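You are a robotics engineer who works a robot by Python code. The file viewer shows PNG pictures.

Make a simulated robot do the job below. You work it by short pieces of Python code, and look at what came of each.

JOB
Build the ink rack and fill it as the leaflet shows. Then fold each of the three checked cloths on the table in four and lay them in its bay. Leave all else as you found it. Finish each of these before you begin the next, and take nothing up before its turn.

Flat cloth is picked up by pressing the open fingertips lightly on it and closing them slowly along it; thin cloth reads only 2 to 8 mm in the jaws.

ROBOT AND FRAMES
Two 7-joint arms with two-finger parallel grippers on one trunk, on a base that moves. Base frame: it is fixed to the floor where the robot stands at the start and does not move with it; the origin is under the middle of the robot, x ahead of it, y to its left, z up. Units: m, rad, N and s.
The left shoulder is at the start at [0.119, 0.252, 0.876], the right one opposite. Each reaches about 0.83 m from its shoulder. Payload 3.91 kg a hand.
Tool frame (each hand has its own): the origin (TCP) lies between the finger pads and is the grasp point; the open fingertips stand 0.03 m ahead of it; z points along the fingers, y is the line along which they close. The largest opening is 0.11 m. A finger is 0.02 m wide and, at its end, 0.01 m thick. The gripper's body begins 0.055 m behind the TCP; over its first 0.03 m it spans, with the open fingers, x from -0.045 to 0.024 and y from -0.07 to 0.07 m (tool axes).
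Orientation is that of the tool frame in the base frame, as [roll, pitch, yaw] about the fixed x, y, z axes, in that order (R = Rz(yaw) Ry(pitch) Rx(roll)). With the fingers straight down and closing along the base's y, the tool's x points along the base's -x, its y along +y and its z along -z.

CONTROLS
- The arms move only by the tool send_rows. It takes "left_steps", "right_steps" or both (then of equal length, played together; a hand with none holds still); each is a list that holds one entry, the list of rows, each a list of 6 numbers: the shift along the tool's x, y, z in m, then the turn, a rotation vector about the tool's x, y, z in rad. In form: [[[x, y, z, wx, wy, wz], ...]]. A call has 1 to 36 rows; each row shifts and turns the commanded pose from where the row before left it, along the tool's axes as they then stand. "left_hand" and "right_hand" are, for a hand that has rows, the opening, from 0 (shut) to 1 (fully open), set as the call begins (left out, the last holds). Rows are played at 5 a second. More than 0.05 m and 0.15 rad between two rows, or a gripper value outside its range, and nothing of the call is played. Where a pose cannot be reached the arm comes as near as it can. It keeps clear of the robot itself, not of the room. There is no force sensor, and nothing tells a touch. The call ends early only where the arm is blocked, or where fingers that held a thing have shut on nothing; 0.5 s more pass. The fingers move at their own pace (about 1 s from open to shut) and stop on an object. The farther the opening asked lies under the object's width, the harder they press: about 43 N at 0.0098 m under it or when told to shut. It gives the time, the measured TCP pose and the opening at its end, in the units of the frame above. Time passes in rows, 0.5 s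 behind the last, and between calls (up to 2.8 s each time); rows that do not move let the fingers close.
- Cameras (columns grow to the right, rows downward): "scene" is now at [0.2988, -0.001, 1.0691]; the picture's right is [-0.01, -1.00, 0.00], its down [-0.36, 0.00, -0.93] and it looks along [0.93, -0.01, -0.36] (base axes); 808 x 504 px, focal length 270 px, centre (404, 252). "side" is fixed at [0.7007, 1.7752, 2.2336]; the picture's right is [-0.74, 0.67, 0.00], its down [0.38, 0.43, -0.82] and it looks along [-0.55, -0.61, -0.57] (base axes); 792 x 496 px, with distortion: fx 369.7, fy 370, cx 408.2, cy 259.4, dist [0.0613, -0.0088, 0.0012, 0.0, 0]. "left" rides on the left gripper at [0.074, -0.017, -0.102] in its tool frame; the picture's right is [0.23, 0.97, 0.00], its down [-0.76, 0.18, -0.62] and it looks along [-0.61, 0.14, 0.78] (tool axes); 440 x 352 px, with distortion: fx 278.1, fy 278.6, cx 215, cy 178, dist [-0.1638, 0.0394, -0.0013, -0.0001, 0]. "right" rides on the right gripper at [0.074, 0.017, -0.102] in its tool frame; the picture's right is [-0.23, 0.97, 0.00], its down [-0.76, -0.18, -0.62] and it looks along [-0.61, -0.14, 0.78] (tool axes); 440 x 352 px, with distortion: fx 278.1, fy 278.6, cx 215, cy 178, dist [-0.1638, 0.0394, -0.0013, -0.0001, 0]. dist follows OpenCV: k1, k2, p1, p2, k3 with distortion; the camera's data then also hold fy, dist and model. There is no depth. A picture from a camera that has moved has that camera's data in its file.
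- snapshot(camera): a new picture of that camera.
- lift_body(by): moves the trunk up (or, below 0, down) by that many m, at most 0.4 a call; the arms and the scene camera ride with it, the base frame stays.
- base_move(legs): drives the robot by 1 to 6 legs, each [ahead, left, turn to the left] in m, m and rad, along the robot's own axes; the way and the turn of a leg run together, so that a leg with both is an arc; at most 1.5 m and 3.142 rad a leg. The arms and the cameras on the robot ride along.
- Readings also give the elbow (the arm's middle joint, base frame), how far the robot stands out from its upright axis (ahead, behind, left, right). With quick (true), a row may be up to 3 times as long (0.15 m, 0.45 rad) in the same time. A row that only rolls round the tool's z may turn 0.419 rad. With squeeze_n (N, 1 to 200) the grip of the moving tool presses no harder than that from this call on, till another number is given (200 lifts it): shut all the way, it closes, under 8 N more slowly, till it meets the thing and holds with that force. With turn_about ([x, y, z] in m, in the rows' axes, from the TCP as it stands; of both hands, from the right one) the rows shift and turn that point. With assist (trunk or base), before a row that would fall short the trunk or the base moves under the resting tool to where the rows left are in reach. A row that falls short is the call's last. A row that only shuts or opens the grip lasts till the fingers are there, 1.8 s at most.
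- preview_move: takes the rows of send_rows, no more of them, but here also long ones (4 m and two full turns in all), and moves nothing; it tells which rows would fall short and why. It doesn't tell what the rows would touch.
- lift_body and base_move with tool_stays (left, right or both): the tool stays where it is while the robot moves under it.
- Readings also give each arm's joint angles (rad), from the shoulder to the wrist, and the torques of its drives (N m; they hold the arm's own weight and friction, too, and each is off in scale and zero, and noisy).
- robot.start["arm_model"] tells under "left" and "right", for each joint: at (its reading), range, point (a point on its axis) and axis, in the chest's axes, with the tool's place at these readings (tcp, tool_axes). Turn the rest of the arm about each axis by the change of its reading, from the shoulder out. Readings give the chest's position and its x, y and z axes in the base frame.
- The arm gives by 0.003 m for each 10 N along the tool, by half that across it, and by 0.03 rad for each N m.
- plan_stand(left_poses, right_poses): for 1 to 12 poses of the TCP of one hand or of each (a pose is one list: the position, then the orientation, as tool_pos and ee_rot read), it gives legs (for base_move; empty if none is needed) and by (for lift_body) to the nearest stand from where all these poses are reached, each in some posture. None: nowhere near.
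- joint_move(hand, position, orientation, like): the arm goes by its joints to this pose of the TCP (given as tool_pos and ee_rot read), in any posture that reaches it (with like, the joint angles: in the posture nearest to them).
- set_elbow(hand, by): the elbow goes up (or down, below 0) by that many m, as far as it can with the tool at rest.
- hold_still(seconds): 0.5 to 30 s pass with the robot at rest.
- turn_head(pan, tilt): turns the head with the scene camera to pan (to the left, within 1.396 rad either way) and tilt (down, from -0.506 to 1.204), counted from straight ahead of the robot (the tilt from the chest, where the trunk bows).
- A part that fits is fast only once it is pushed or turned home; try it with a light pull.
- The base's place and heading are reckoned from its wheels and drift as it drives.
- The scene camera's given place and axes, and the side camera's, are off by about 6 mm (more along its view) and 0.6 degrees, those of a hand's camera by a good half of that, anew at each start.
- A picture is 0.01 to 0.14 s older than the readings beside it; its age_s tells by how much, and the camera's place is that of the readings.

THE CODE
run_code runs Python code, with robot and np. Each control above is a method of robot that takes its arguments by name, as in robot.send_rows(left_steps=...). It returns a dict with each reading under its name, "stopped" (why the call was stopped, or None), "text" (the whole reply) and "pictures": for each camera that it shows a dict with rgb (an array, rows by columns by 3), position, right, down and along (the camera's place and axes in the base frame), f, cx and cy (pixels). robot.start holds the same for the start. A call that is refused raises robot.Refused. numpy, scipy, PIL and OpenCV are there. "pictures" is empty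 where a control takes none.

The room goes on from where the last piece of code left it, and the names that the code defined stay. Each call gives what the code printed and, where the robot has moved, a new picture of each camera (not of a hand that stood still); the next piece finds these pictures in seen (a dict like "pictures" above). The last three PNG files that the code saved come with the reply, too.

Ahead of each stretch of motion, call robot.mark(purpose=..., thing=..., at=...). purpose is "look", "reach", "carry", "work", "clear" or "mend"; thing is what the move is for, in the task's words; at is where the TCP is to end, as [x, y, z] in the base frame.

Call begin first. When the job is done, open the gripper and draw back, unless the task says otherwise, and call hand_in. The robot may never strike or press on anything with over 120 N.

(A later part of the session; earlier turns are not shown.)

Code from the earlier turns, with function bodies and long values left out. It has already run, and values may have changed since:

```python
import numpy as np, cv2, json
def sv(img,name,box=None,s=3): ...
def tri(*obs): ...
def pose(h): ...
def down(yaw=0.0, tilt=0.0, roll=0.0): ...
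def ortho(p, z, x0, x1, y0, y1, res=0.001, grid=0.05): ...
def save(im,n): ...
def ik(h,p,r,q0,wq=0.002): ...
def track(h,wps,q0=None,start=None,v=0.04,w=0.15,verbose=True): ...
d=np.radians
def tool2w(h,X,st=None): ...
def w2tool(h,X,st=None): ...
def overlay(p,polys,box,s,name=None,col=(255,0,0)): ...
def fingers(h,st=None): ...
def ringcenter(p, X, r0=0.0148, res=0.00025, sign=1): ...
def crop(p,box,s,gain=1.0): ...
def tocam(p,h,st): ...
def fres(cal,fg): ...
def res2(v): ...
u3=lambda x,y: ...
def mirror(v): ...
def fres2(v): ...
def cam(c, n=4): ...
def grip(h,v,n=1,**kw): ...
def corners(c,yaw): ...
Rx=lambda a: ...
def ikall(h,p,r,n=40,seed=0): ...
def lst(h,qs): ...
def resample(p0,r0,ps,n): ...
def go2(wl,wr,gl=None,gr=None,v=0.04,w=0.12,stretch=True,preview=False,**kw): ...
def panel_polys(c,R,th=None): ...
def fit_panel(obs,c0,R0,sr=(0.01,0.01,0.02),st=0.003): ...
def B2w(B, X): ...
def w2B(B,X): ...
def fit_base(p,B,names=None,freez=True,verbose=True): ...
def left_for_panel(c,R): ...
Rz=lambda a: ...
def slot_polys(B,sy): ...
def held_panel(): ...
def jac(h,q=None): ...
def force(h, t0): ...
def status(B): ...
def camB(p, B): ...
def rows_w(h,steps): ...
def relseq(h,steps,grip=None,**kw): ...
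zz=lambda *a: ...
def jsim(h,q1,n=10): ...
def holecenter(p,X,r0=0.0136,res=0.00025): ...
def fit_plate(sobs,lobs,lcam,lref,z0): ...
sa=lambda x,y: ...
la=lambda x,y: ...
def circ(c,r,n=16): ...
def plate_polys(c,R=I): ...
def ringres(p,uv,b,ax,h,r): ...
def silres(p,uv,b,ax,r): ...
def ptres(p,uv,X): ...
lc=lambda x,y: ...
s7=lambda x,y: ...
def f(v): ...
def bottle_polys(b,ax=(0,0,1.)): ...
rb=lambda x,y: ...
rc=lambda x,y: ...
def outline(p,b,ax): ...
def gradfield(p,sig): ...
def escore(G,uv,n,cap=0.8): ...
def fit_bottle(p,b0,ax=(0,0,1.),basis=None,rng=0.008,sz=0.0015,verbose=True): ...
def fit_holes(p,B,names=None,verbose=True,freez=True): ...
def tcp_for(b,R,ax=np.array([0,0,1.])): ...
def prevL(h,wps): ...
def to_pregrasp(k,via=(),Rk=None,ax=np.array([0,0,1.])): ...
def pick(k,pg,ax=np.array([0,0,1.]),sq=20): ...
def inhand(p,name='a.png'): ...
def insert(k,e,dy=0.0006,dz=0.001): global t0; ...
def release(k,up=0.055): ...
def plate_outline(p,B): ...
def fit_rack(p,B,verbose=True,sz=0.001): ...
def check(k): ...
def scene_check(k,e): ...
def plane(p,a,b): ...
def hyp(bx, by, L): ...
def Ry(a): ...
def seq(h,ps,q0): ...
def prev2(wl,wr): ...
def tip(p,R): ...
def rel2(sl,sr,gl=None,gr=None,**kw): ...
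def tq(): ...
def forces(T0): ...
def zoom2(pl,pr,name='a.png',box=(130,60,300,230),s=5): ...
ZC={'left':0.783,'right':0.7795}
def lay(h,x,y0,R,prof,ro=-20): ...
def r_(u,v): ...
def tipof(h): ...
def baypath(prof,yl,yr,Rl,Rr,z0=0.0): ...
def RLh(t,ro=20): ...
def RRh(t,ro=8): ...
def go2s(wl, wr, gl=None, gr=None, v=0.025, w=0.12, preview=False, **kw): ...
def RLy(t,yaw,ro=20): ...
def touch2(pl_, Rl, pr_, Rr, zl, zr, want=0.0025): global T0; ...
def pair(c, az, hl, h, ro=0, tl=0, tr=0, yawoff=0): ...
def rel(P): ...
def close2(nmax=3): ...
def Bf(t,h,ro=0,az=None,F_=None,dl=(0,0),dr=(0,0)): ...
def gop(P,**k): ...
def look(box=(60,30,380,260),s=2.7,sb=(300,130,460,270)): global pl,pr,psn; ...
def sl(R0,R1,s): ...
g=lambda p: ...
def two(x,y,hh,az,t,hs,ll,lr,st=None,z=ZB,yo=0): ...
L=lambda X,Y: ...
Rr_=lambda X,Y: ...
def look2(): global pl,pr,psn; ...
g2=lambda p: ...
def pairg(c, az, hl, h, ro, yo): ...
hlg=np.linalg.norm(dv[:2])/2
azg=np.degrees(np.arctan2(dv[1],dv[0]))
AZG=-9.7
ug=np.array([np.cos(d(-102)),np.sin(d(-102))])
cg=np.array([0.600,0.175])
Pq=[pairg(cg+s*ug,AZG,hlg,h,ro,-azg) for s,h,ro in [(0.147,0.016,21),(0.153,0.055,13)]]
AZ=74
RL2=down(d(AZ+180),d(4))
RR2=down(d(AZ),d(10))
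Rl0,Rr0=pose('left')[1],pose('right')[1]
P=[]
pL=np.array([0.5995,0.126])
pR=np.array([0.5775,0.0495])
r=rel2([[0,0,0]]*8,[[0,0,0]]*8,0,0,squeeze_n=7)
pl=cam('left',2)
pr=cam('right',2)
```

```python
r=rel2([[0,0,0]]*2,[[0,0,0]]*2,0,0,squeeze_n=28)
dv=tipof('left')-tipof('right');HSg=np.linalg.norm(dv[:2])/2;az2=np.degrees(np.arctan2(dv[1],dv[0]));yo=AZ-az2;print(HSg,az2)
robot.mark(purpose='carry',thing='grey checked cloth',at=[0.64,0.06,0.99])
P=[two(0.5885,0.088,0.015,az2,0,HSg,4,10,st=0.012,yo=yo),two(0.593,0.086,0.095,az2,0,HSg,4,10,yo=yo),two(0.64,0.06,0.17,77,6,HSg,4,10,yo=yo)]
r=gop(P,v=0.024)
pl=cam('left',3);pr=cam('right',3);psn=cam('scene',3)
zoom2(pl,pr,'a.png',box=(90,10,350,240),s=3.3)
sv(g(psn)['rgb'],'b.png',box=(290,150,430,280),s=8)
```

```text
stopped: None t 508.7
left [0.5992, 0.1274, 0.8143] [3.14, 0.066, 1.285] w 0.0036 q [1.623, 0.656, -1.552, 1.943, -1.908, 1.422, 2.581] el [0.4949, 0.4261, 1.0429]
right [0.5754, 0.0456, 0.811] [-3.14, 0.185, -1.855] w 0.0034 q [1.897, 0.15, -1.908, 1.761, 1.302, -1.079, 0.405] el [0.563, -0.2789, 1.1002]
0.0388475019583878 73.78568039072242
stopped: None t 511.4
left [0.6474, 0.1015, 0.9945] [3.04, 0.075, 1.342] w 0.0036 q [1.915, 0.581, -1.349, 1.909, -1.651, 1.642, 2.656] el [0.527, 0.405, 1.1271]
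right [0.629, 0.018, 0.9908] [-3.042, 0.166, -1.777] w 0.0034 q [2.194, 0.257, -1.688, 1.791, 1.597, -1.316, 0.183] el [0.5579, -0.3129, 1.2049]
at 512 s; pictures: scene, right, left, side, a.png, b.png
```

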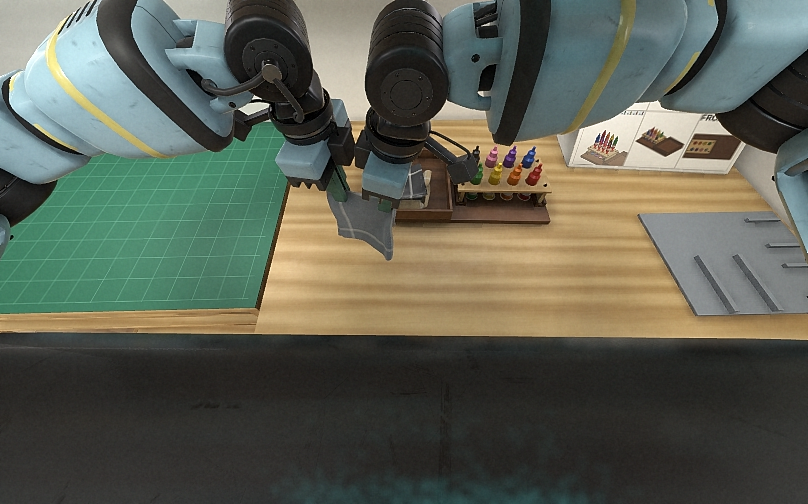

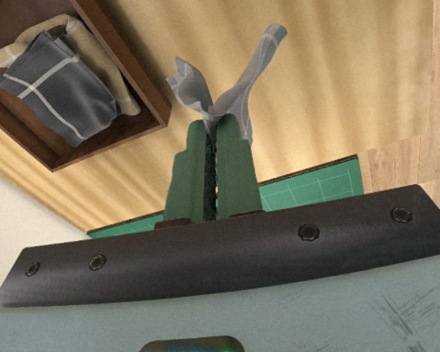

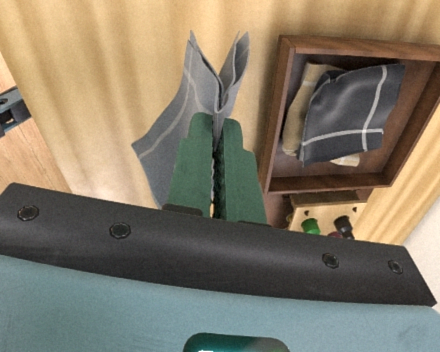

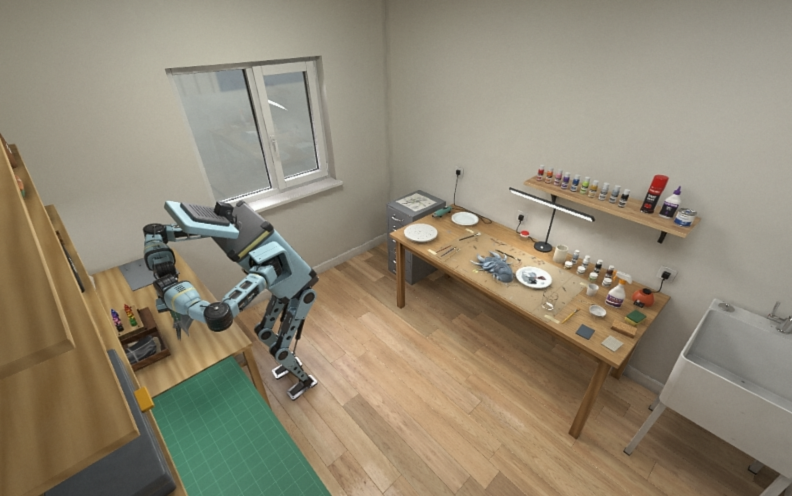

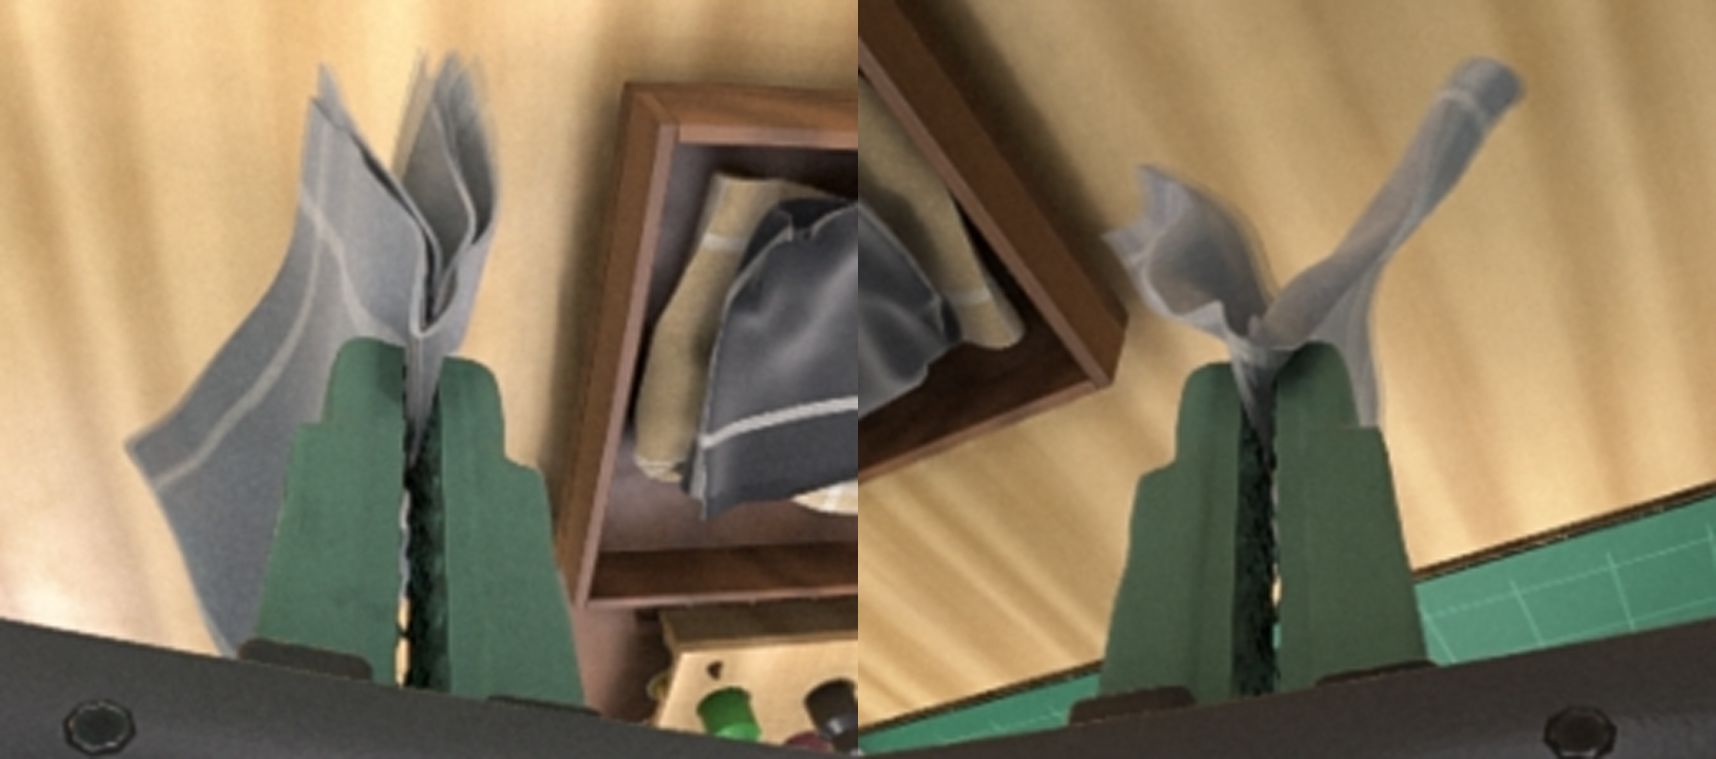

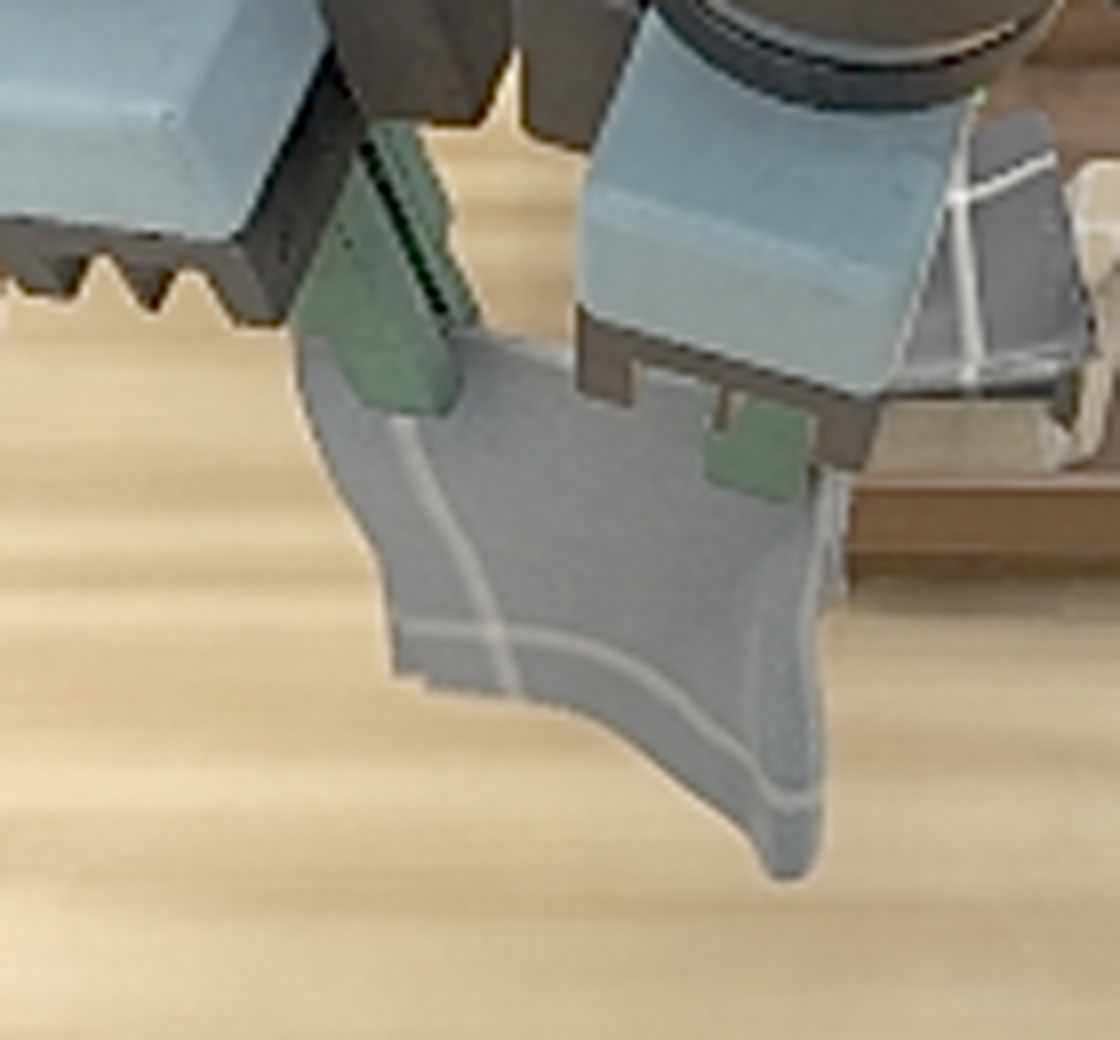

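```python
YG=-0.004
carry=[(0.73,0.025,0.185,83,20),(0.83,0.0,0.187,88,32),(0.912,YG,0.172,89,38)]
Pc=[two(x,y,h,az,t,HSg,4,10,yo=yo) for x,y,h,az,t in carry]
layp=[(0.94,0.15,40),(0.94,0.125,40),(0.89,0.115,38),(0.86,0.10,36),(0.83,0.08,34),(0.795,0.045,32)]
Pl=[two(x,YG,h,89,t,HSg,4,10,yo=yo) for x,h,t in layp]
r=gop(Pc+Pl,v=0.028,preview=True)
if 'every row' in r['text']:
    robot.mark(purpose='carry',thing='grey checked cloth',at=[0.894,YG,0.992])
    r=gop(Pc,v=0.028)
    pl=cam('left',3);pr=cam('right',3);psn=cam('scene',3)
    zoom2(pl,pr,'a.png',box=(0,0,440,260),s=2);sv(g(psn)['rgb'],'b.png',box=(340,100,480,230),s=8)
```

```text
22 every row is in reach
stopped: None t 515.5
left [0.895, 0.0388, 0.9944] [2.482, 0.049, 1.513] w 0.0036 q [1.934, 0.176, -1.433, 1.089, -2.189, 1.183, 2.515] el [0.566, 0.276, 1.1261]
right [0.8936, -0.0479, 0.9901] [-2.468, 0.133, -1.478] w 0.0034 q [2.11, 0.211, -1.789, 1.131, 1.243, -0.916, -0.517] el [0.5642, -0.2981, 1.1751]
at 516 s; pictures: scene, right, left, side, a.png, b.png
```

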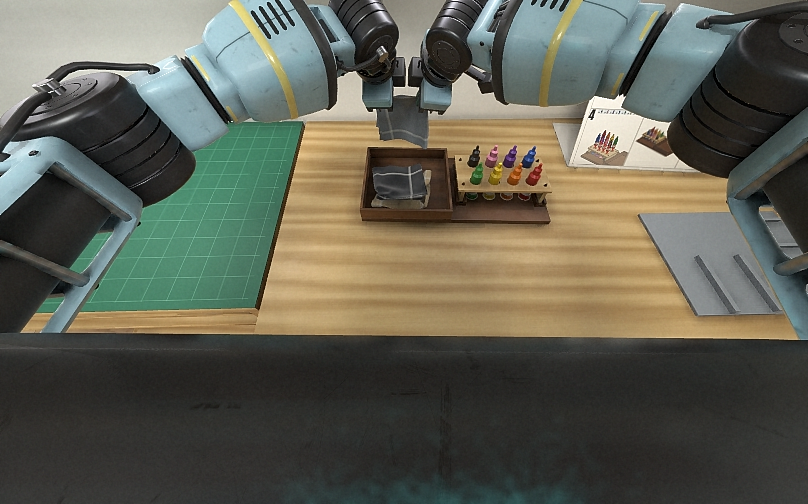

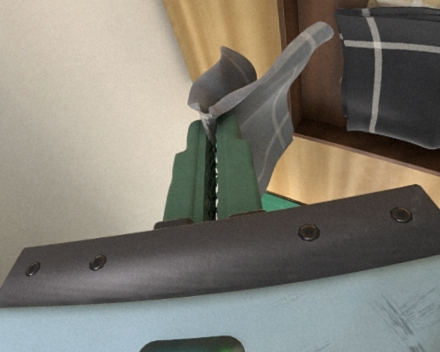

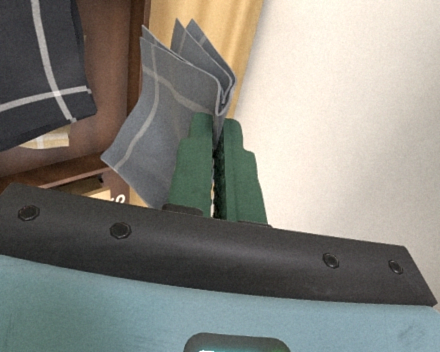

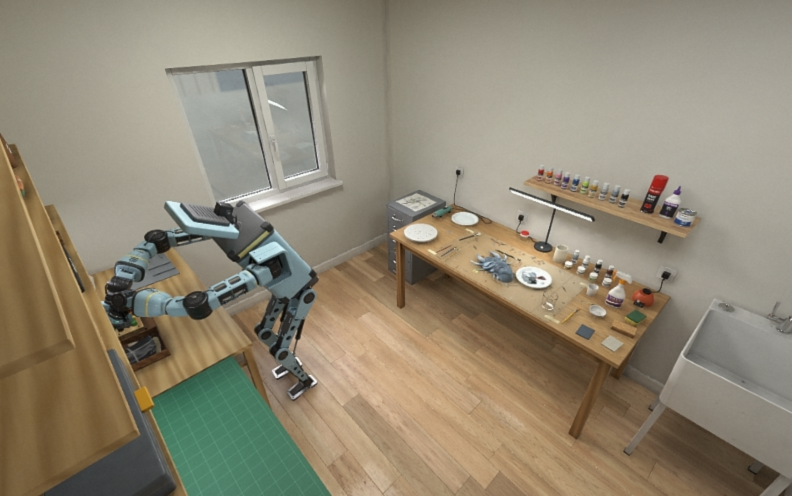

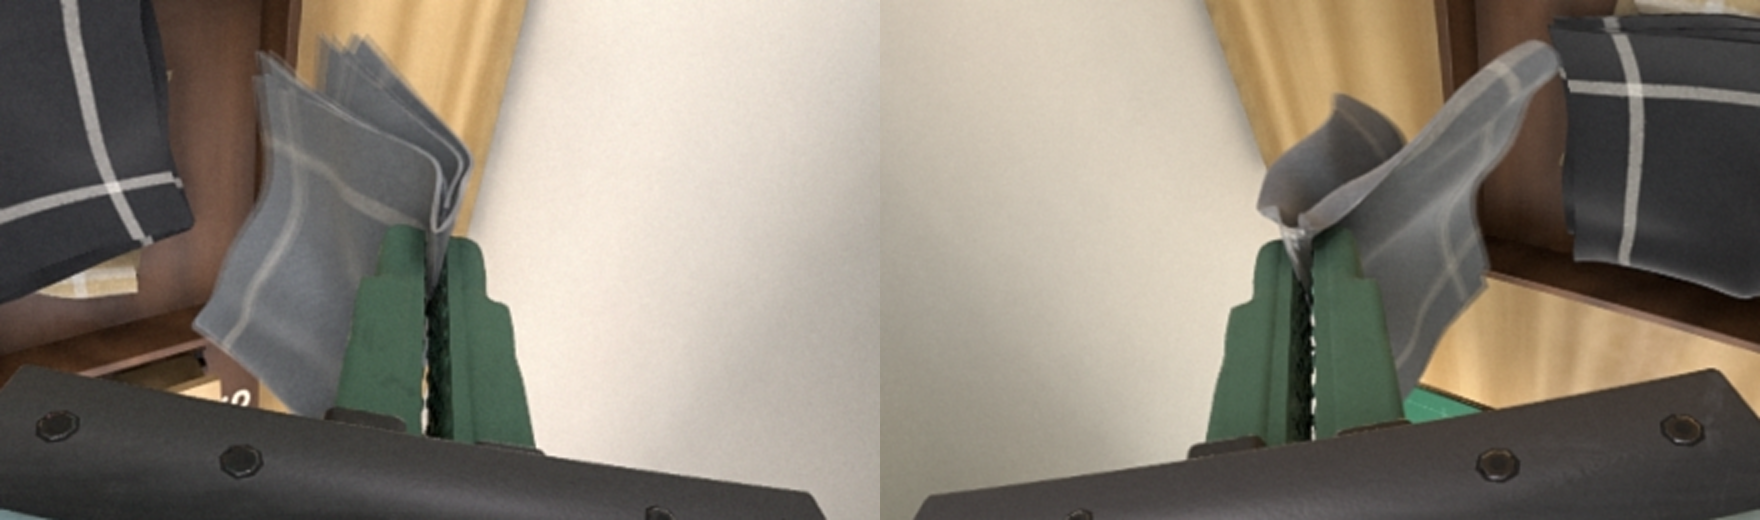

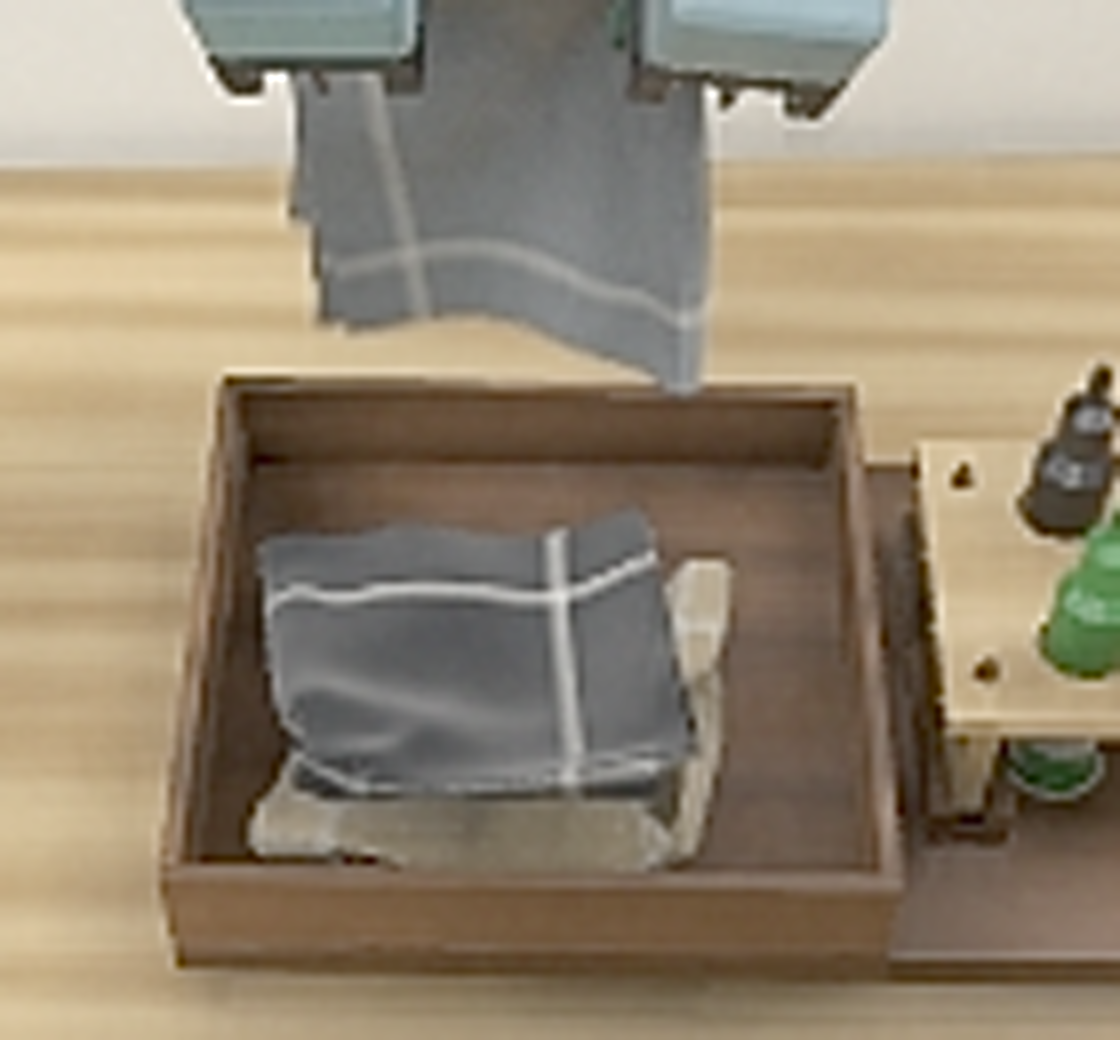

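```python
pl=cam('left',6);pr=cam('right',6);psn=cam('scene',3)
sv(g2(pl),'a.png',box=(0,0,200,180),s=7);sv(g2(pr),'b.png',box=(260,0,440,170),s=7)
print('near tube',tri((pl,(98,161)),(pr,(339,28))),tri((psn,(340+685/8,100+393/8)),(pr,(336,26))))
print('near open',tri((pl,(128,36)),(pr,(303,140))))
print('black cross',tri((pl,(56,94)),(pr,(377,45.5))))
print('black corner',tri((pl,(96,111)),(pr,(336,11))))
print(tipof('left'),tipof('right'))
```

```text
near tube (array([ 0.8803, -0.0602,  0.8623]), [0.0005082286321914454, 0.0005082286321914046]) (array([ 0.8845, -0.0569,  0.8615]), [0.004270676519226365, 0.004270676519226567])
near open (array([0.9095, 0.0512, 0.8593]), [0.0007441643011720664, 0.0007441643011721682])
black cross (array([ 0.864 , -0.0213,  0.7965]), [0.0007715225719450442, 0.0007715225719451452])
black corner (array([ 0.9018, -0.0483,  0.7966]), [0.00017796494116196135, 0.00017796494116167512])
[0.9133 0.0366 0.9707] [ 0.9119 -0.0431  0.9669]
at 517 s; pictures: a.png, b.png
```

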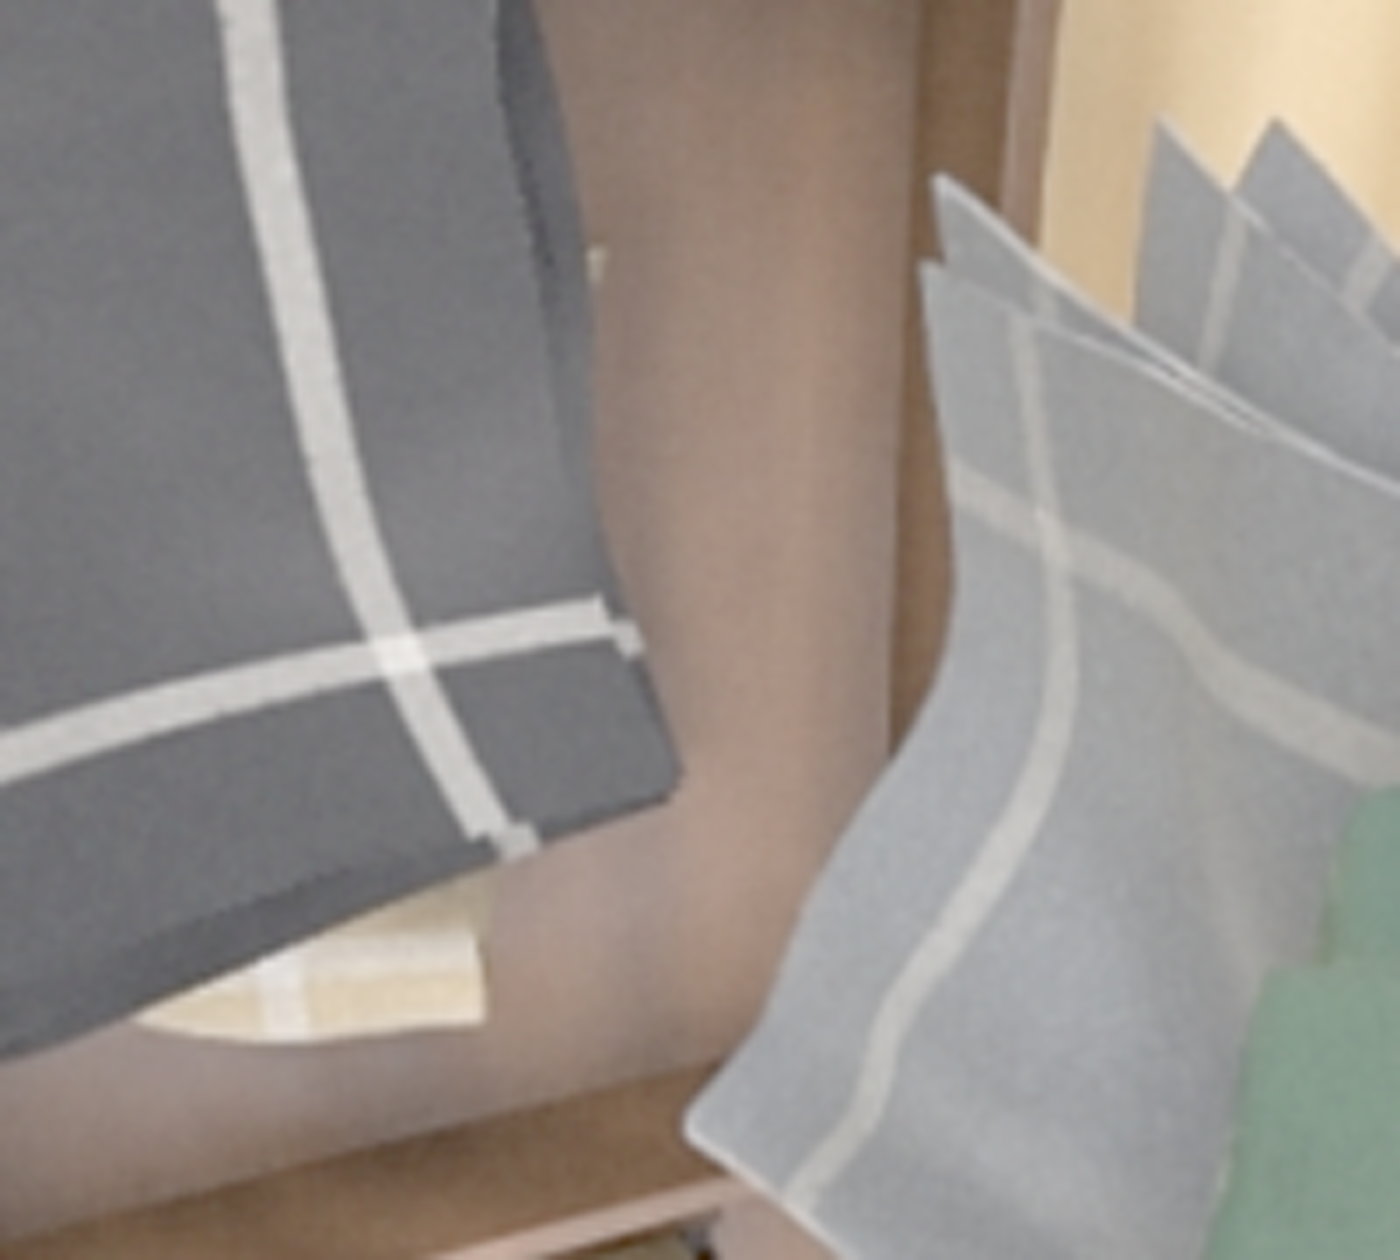

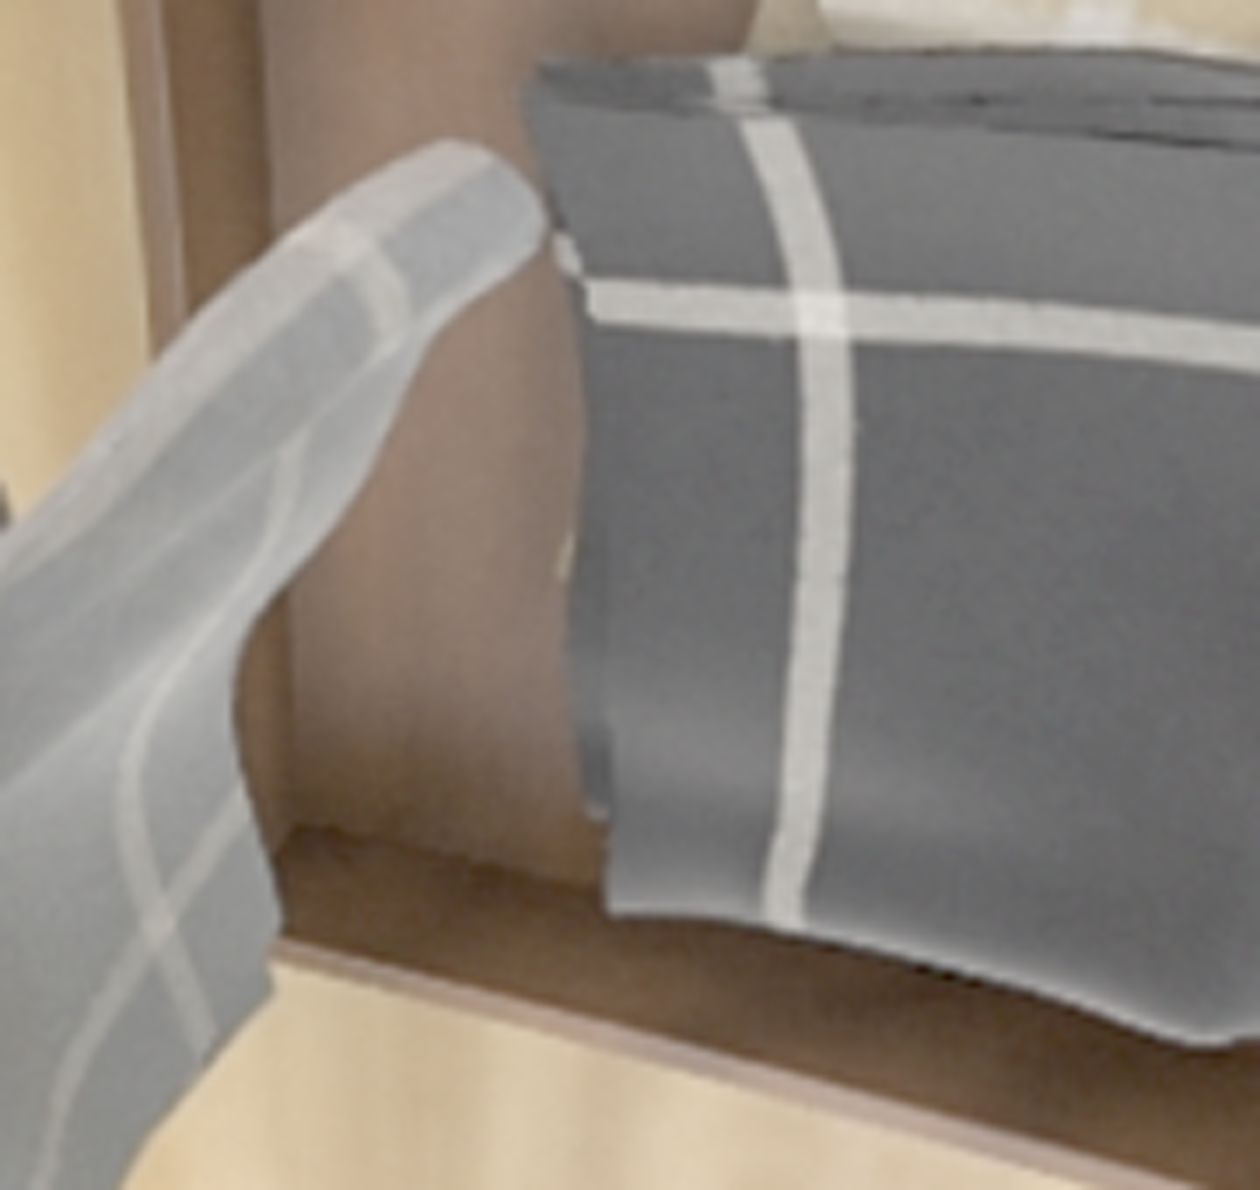

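```python
robot.mark(purpose='carry',thing='grey checked cloth',at=[0.774,YG,0.863])
layp=[(0.925,0.142,40),(0.925,0.116,40),(0.894,0.113,38),(0.863,0.105,36),(0.835,0.089,35),(0.809,0.065,33),(0.79,0.04,31)]
Pl=[two(x,YG,h,89,t,HSg,4,10,yo=yo) for x,h,t in layp]
r=gop(Pl,v=0.018)
look2()
```

```text
stopped: None t 520.1
left [0.7747, 0.036, 0.8629] [2.59, 0.068, 1.522] w 0.0036 q [1.73, 0.339, -1.555, 1.552, -2.349, 1.237, 2.873] el [0.545, 0.3289, 1.058]
right [0.7735, -0.0477, 0.8596] [-2.592, 0.147, -1.494] w 0.0034 q [1.972, 0.344, -1.902, 1.574, 0.963, -0.944, -0.091] el [0.5549, -0.3429, 1.125]
at 520 s; pictures: scene, right, left, side, a.png, b.png
```

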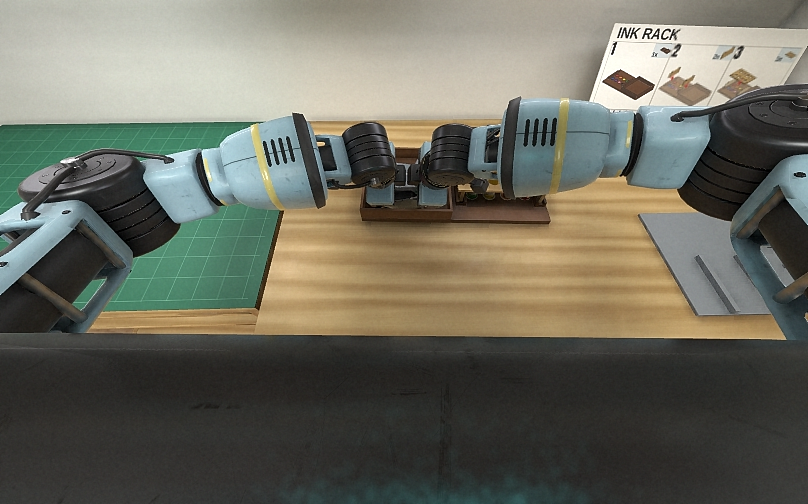

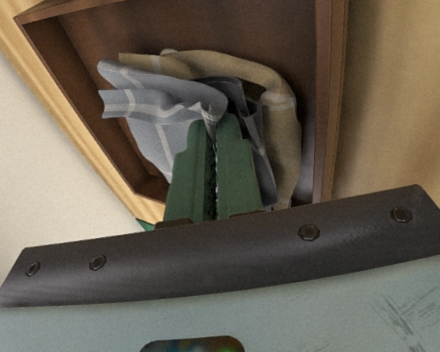

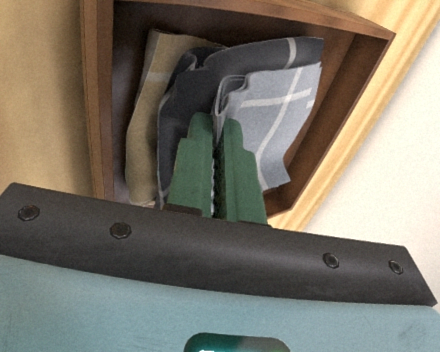

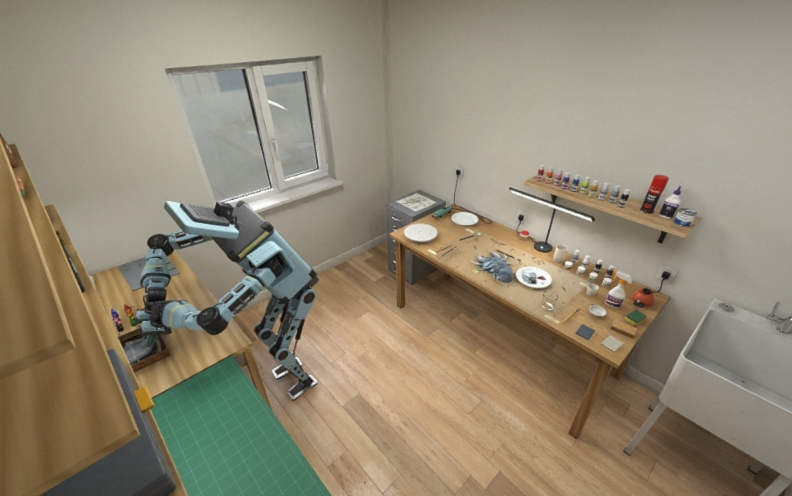

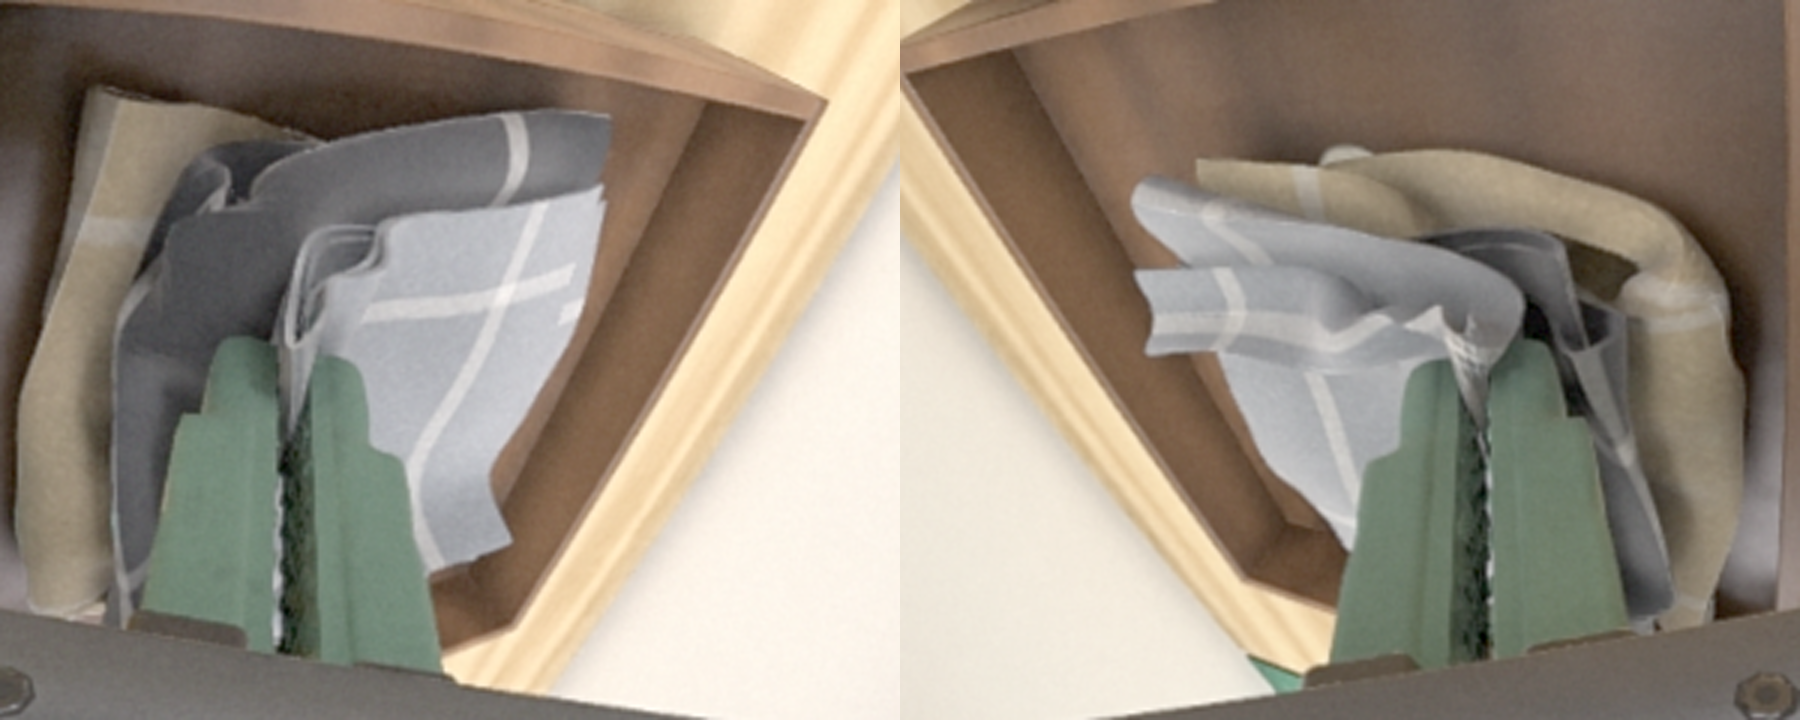

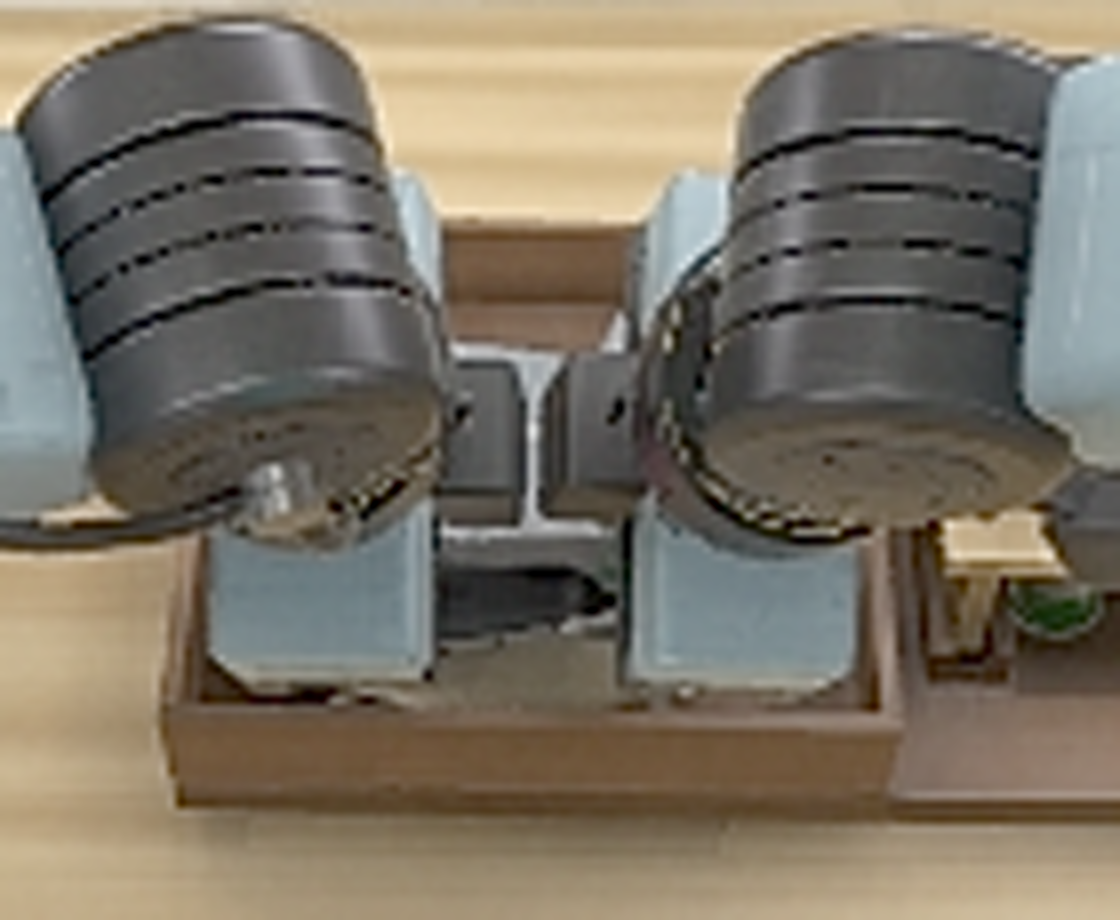

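```python
P=[two(x,YG,h,89,t,hs,4,10,yo=yo) for x,h,t,hs in [(0.773,0.043,29,HSg),(0.762,0.068,27,HSg),(0.765,0.115,22,0.052)]]
print(P[-1])
print(gop(P,v=0.018,preview=True))
```

```text
((array([0.7547, 0.0503, 0.9411]), Rotation.from_matrix(array([[ 0.0401,  0.9271,  0.3727],
                            [ 0.997 , -0.0124, -0.0763],
                            [-0.0661,  0.3746, -0.9248]]))), (array([ 0.753 , -0.061 ,  0.9368]), Rotation.from_matrix(array([[ 0.0513, -0.9271,  0.3713],
                            [-0.9858,  0.0124,  0.1672],
                            [-0.1596, -0.3746, -0.9133]]))))
6 every row is in reach
{'stopped': None, 'text': 'every row is in reach', 'every row is in reach': '', 'pictures': {}}
at 520 s; pictures: scene, side
```

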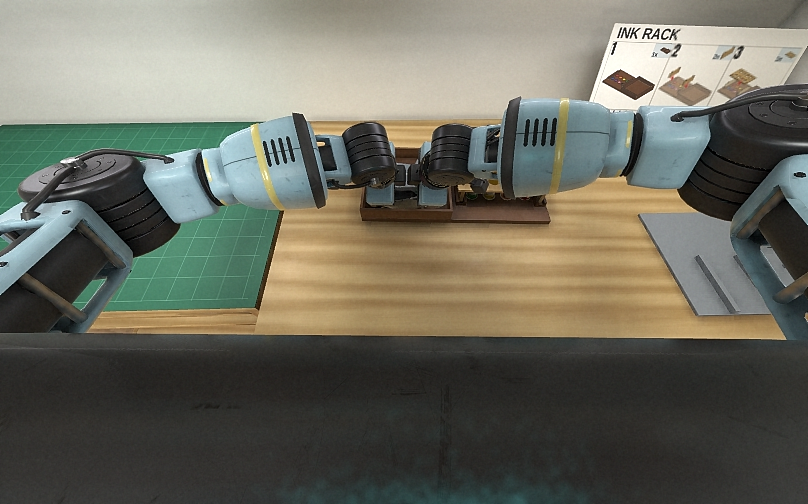

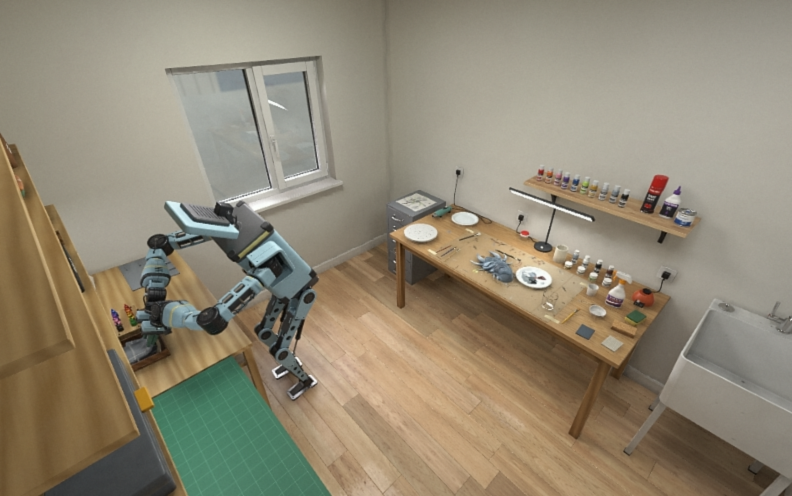

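```python
robot.mark(purpose='clear',thing='grey checked cloth',at=[0.755,0.05,0.941])
r=rel2([[0,0,0]],[[0,0,0]],0.18,0.18)
r=gop(P,v=0.018)
print(r['stopped'] if isinstance(r,dict) else r)
look2()
```

```text
stopped: None t 520.6
left [0.7747, 0.0361, 0.8629] [2.59, 0.068, 1.522] w 0.0196 q [1.73, 0.339, -1.555, 1.552, -2.349, 1.237, 2.873] el [0.545, 0.3289, 1.058]
right [0.7725, -0.0478, 0.8594] [-2.592, 0.147, -1.494] w 0.0193 q [1.972, 0.344, -1.902, 1.576, 0.962, -0.946, -0.089] el [0.5549, -0.3429, 1.125]
stopped: None t 522.3
left [0.7553, 0.0498, 0.9413] [2.759, 0.068, 1.532] w 0.0196 q [1.857, 0.377, -1.452, 1.606, -2.047, 1.428, 2.773] el [0.551, 0.342, 1.102]
right [0.7533, -0.0609, 0.937] [-2.754, 0.161, -1.515] w 0.0193 q [2.11, 0.412, -1.81, 1.641, 1.314, -1.082, -0.271] el [0.5491, -0.3639, 1.1722]
None
at 522 s; pictures: scene, right, left, side, a.png, b.png
```

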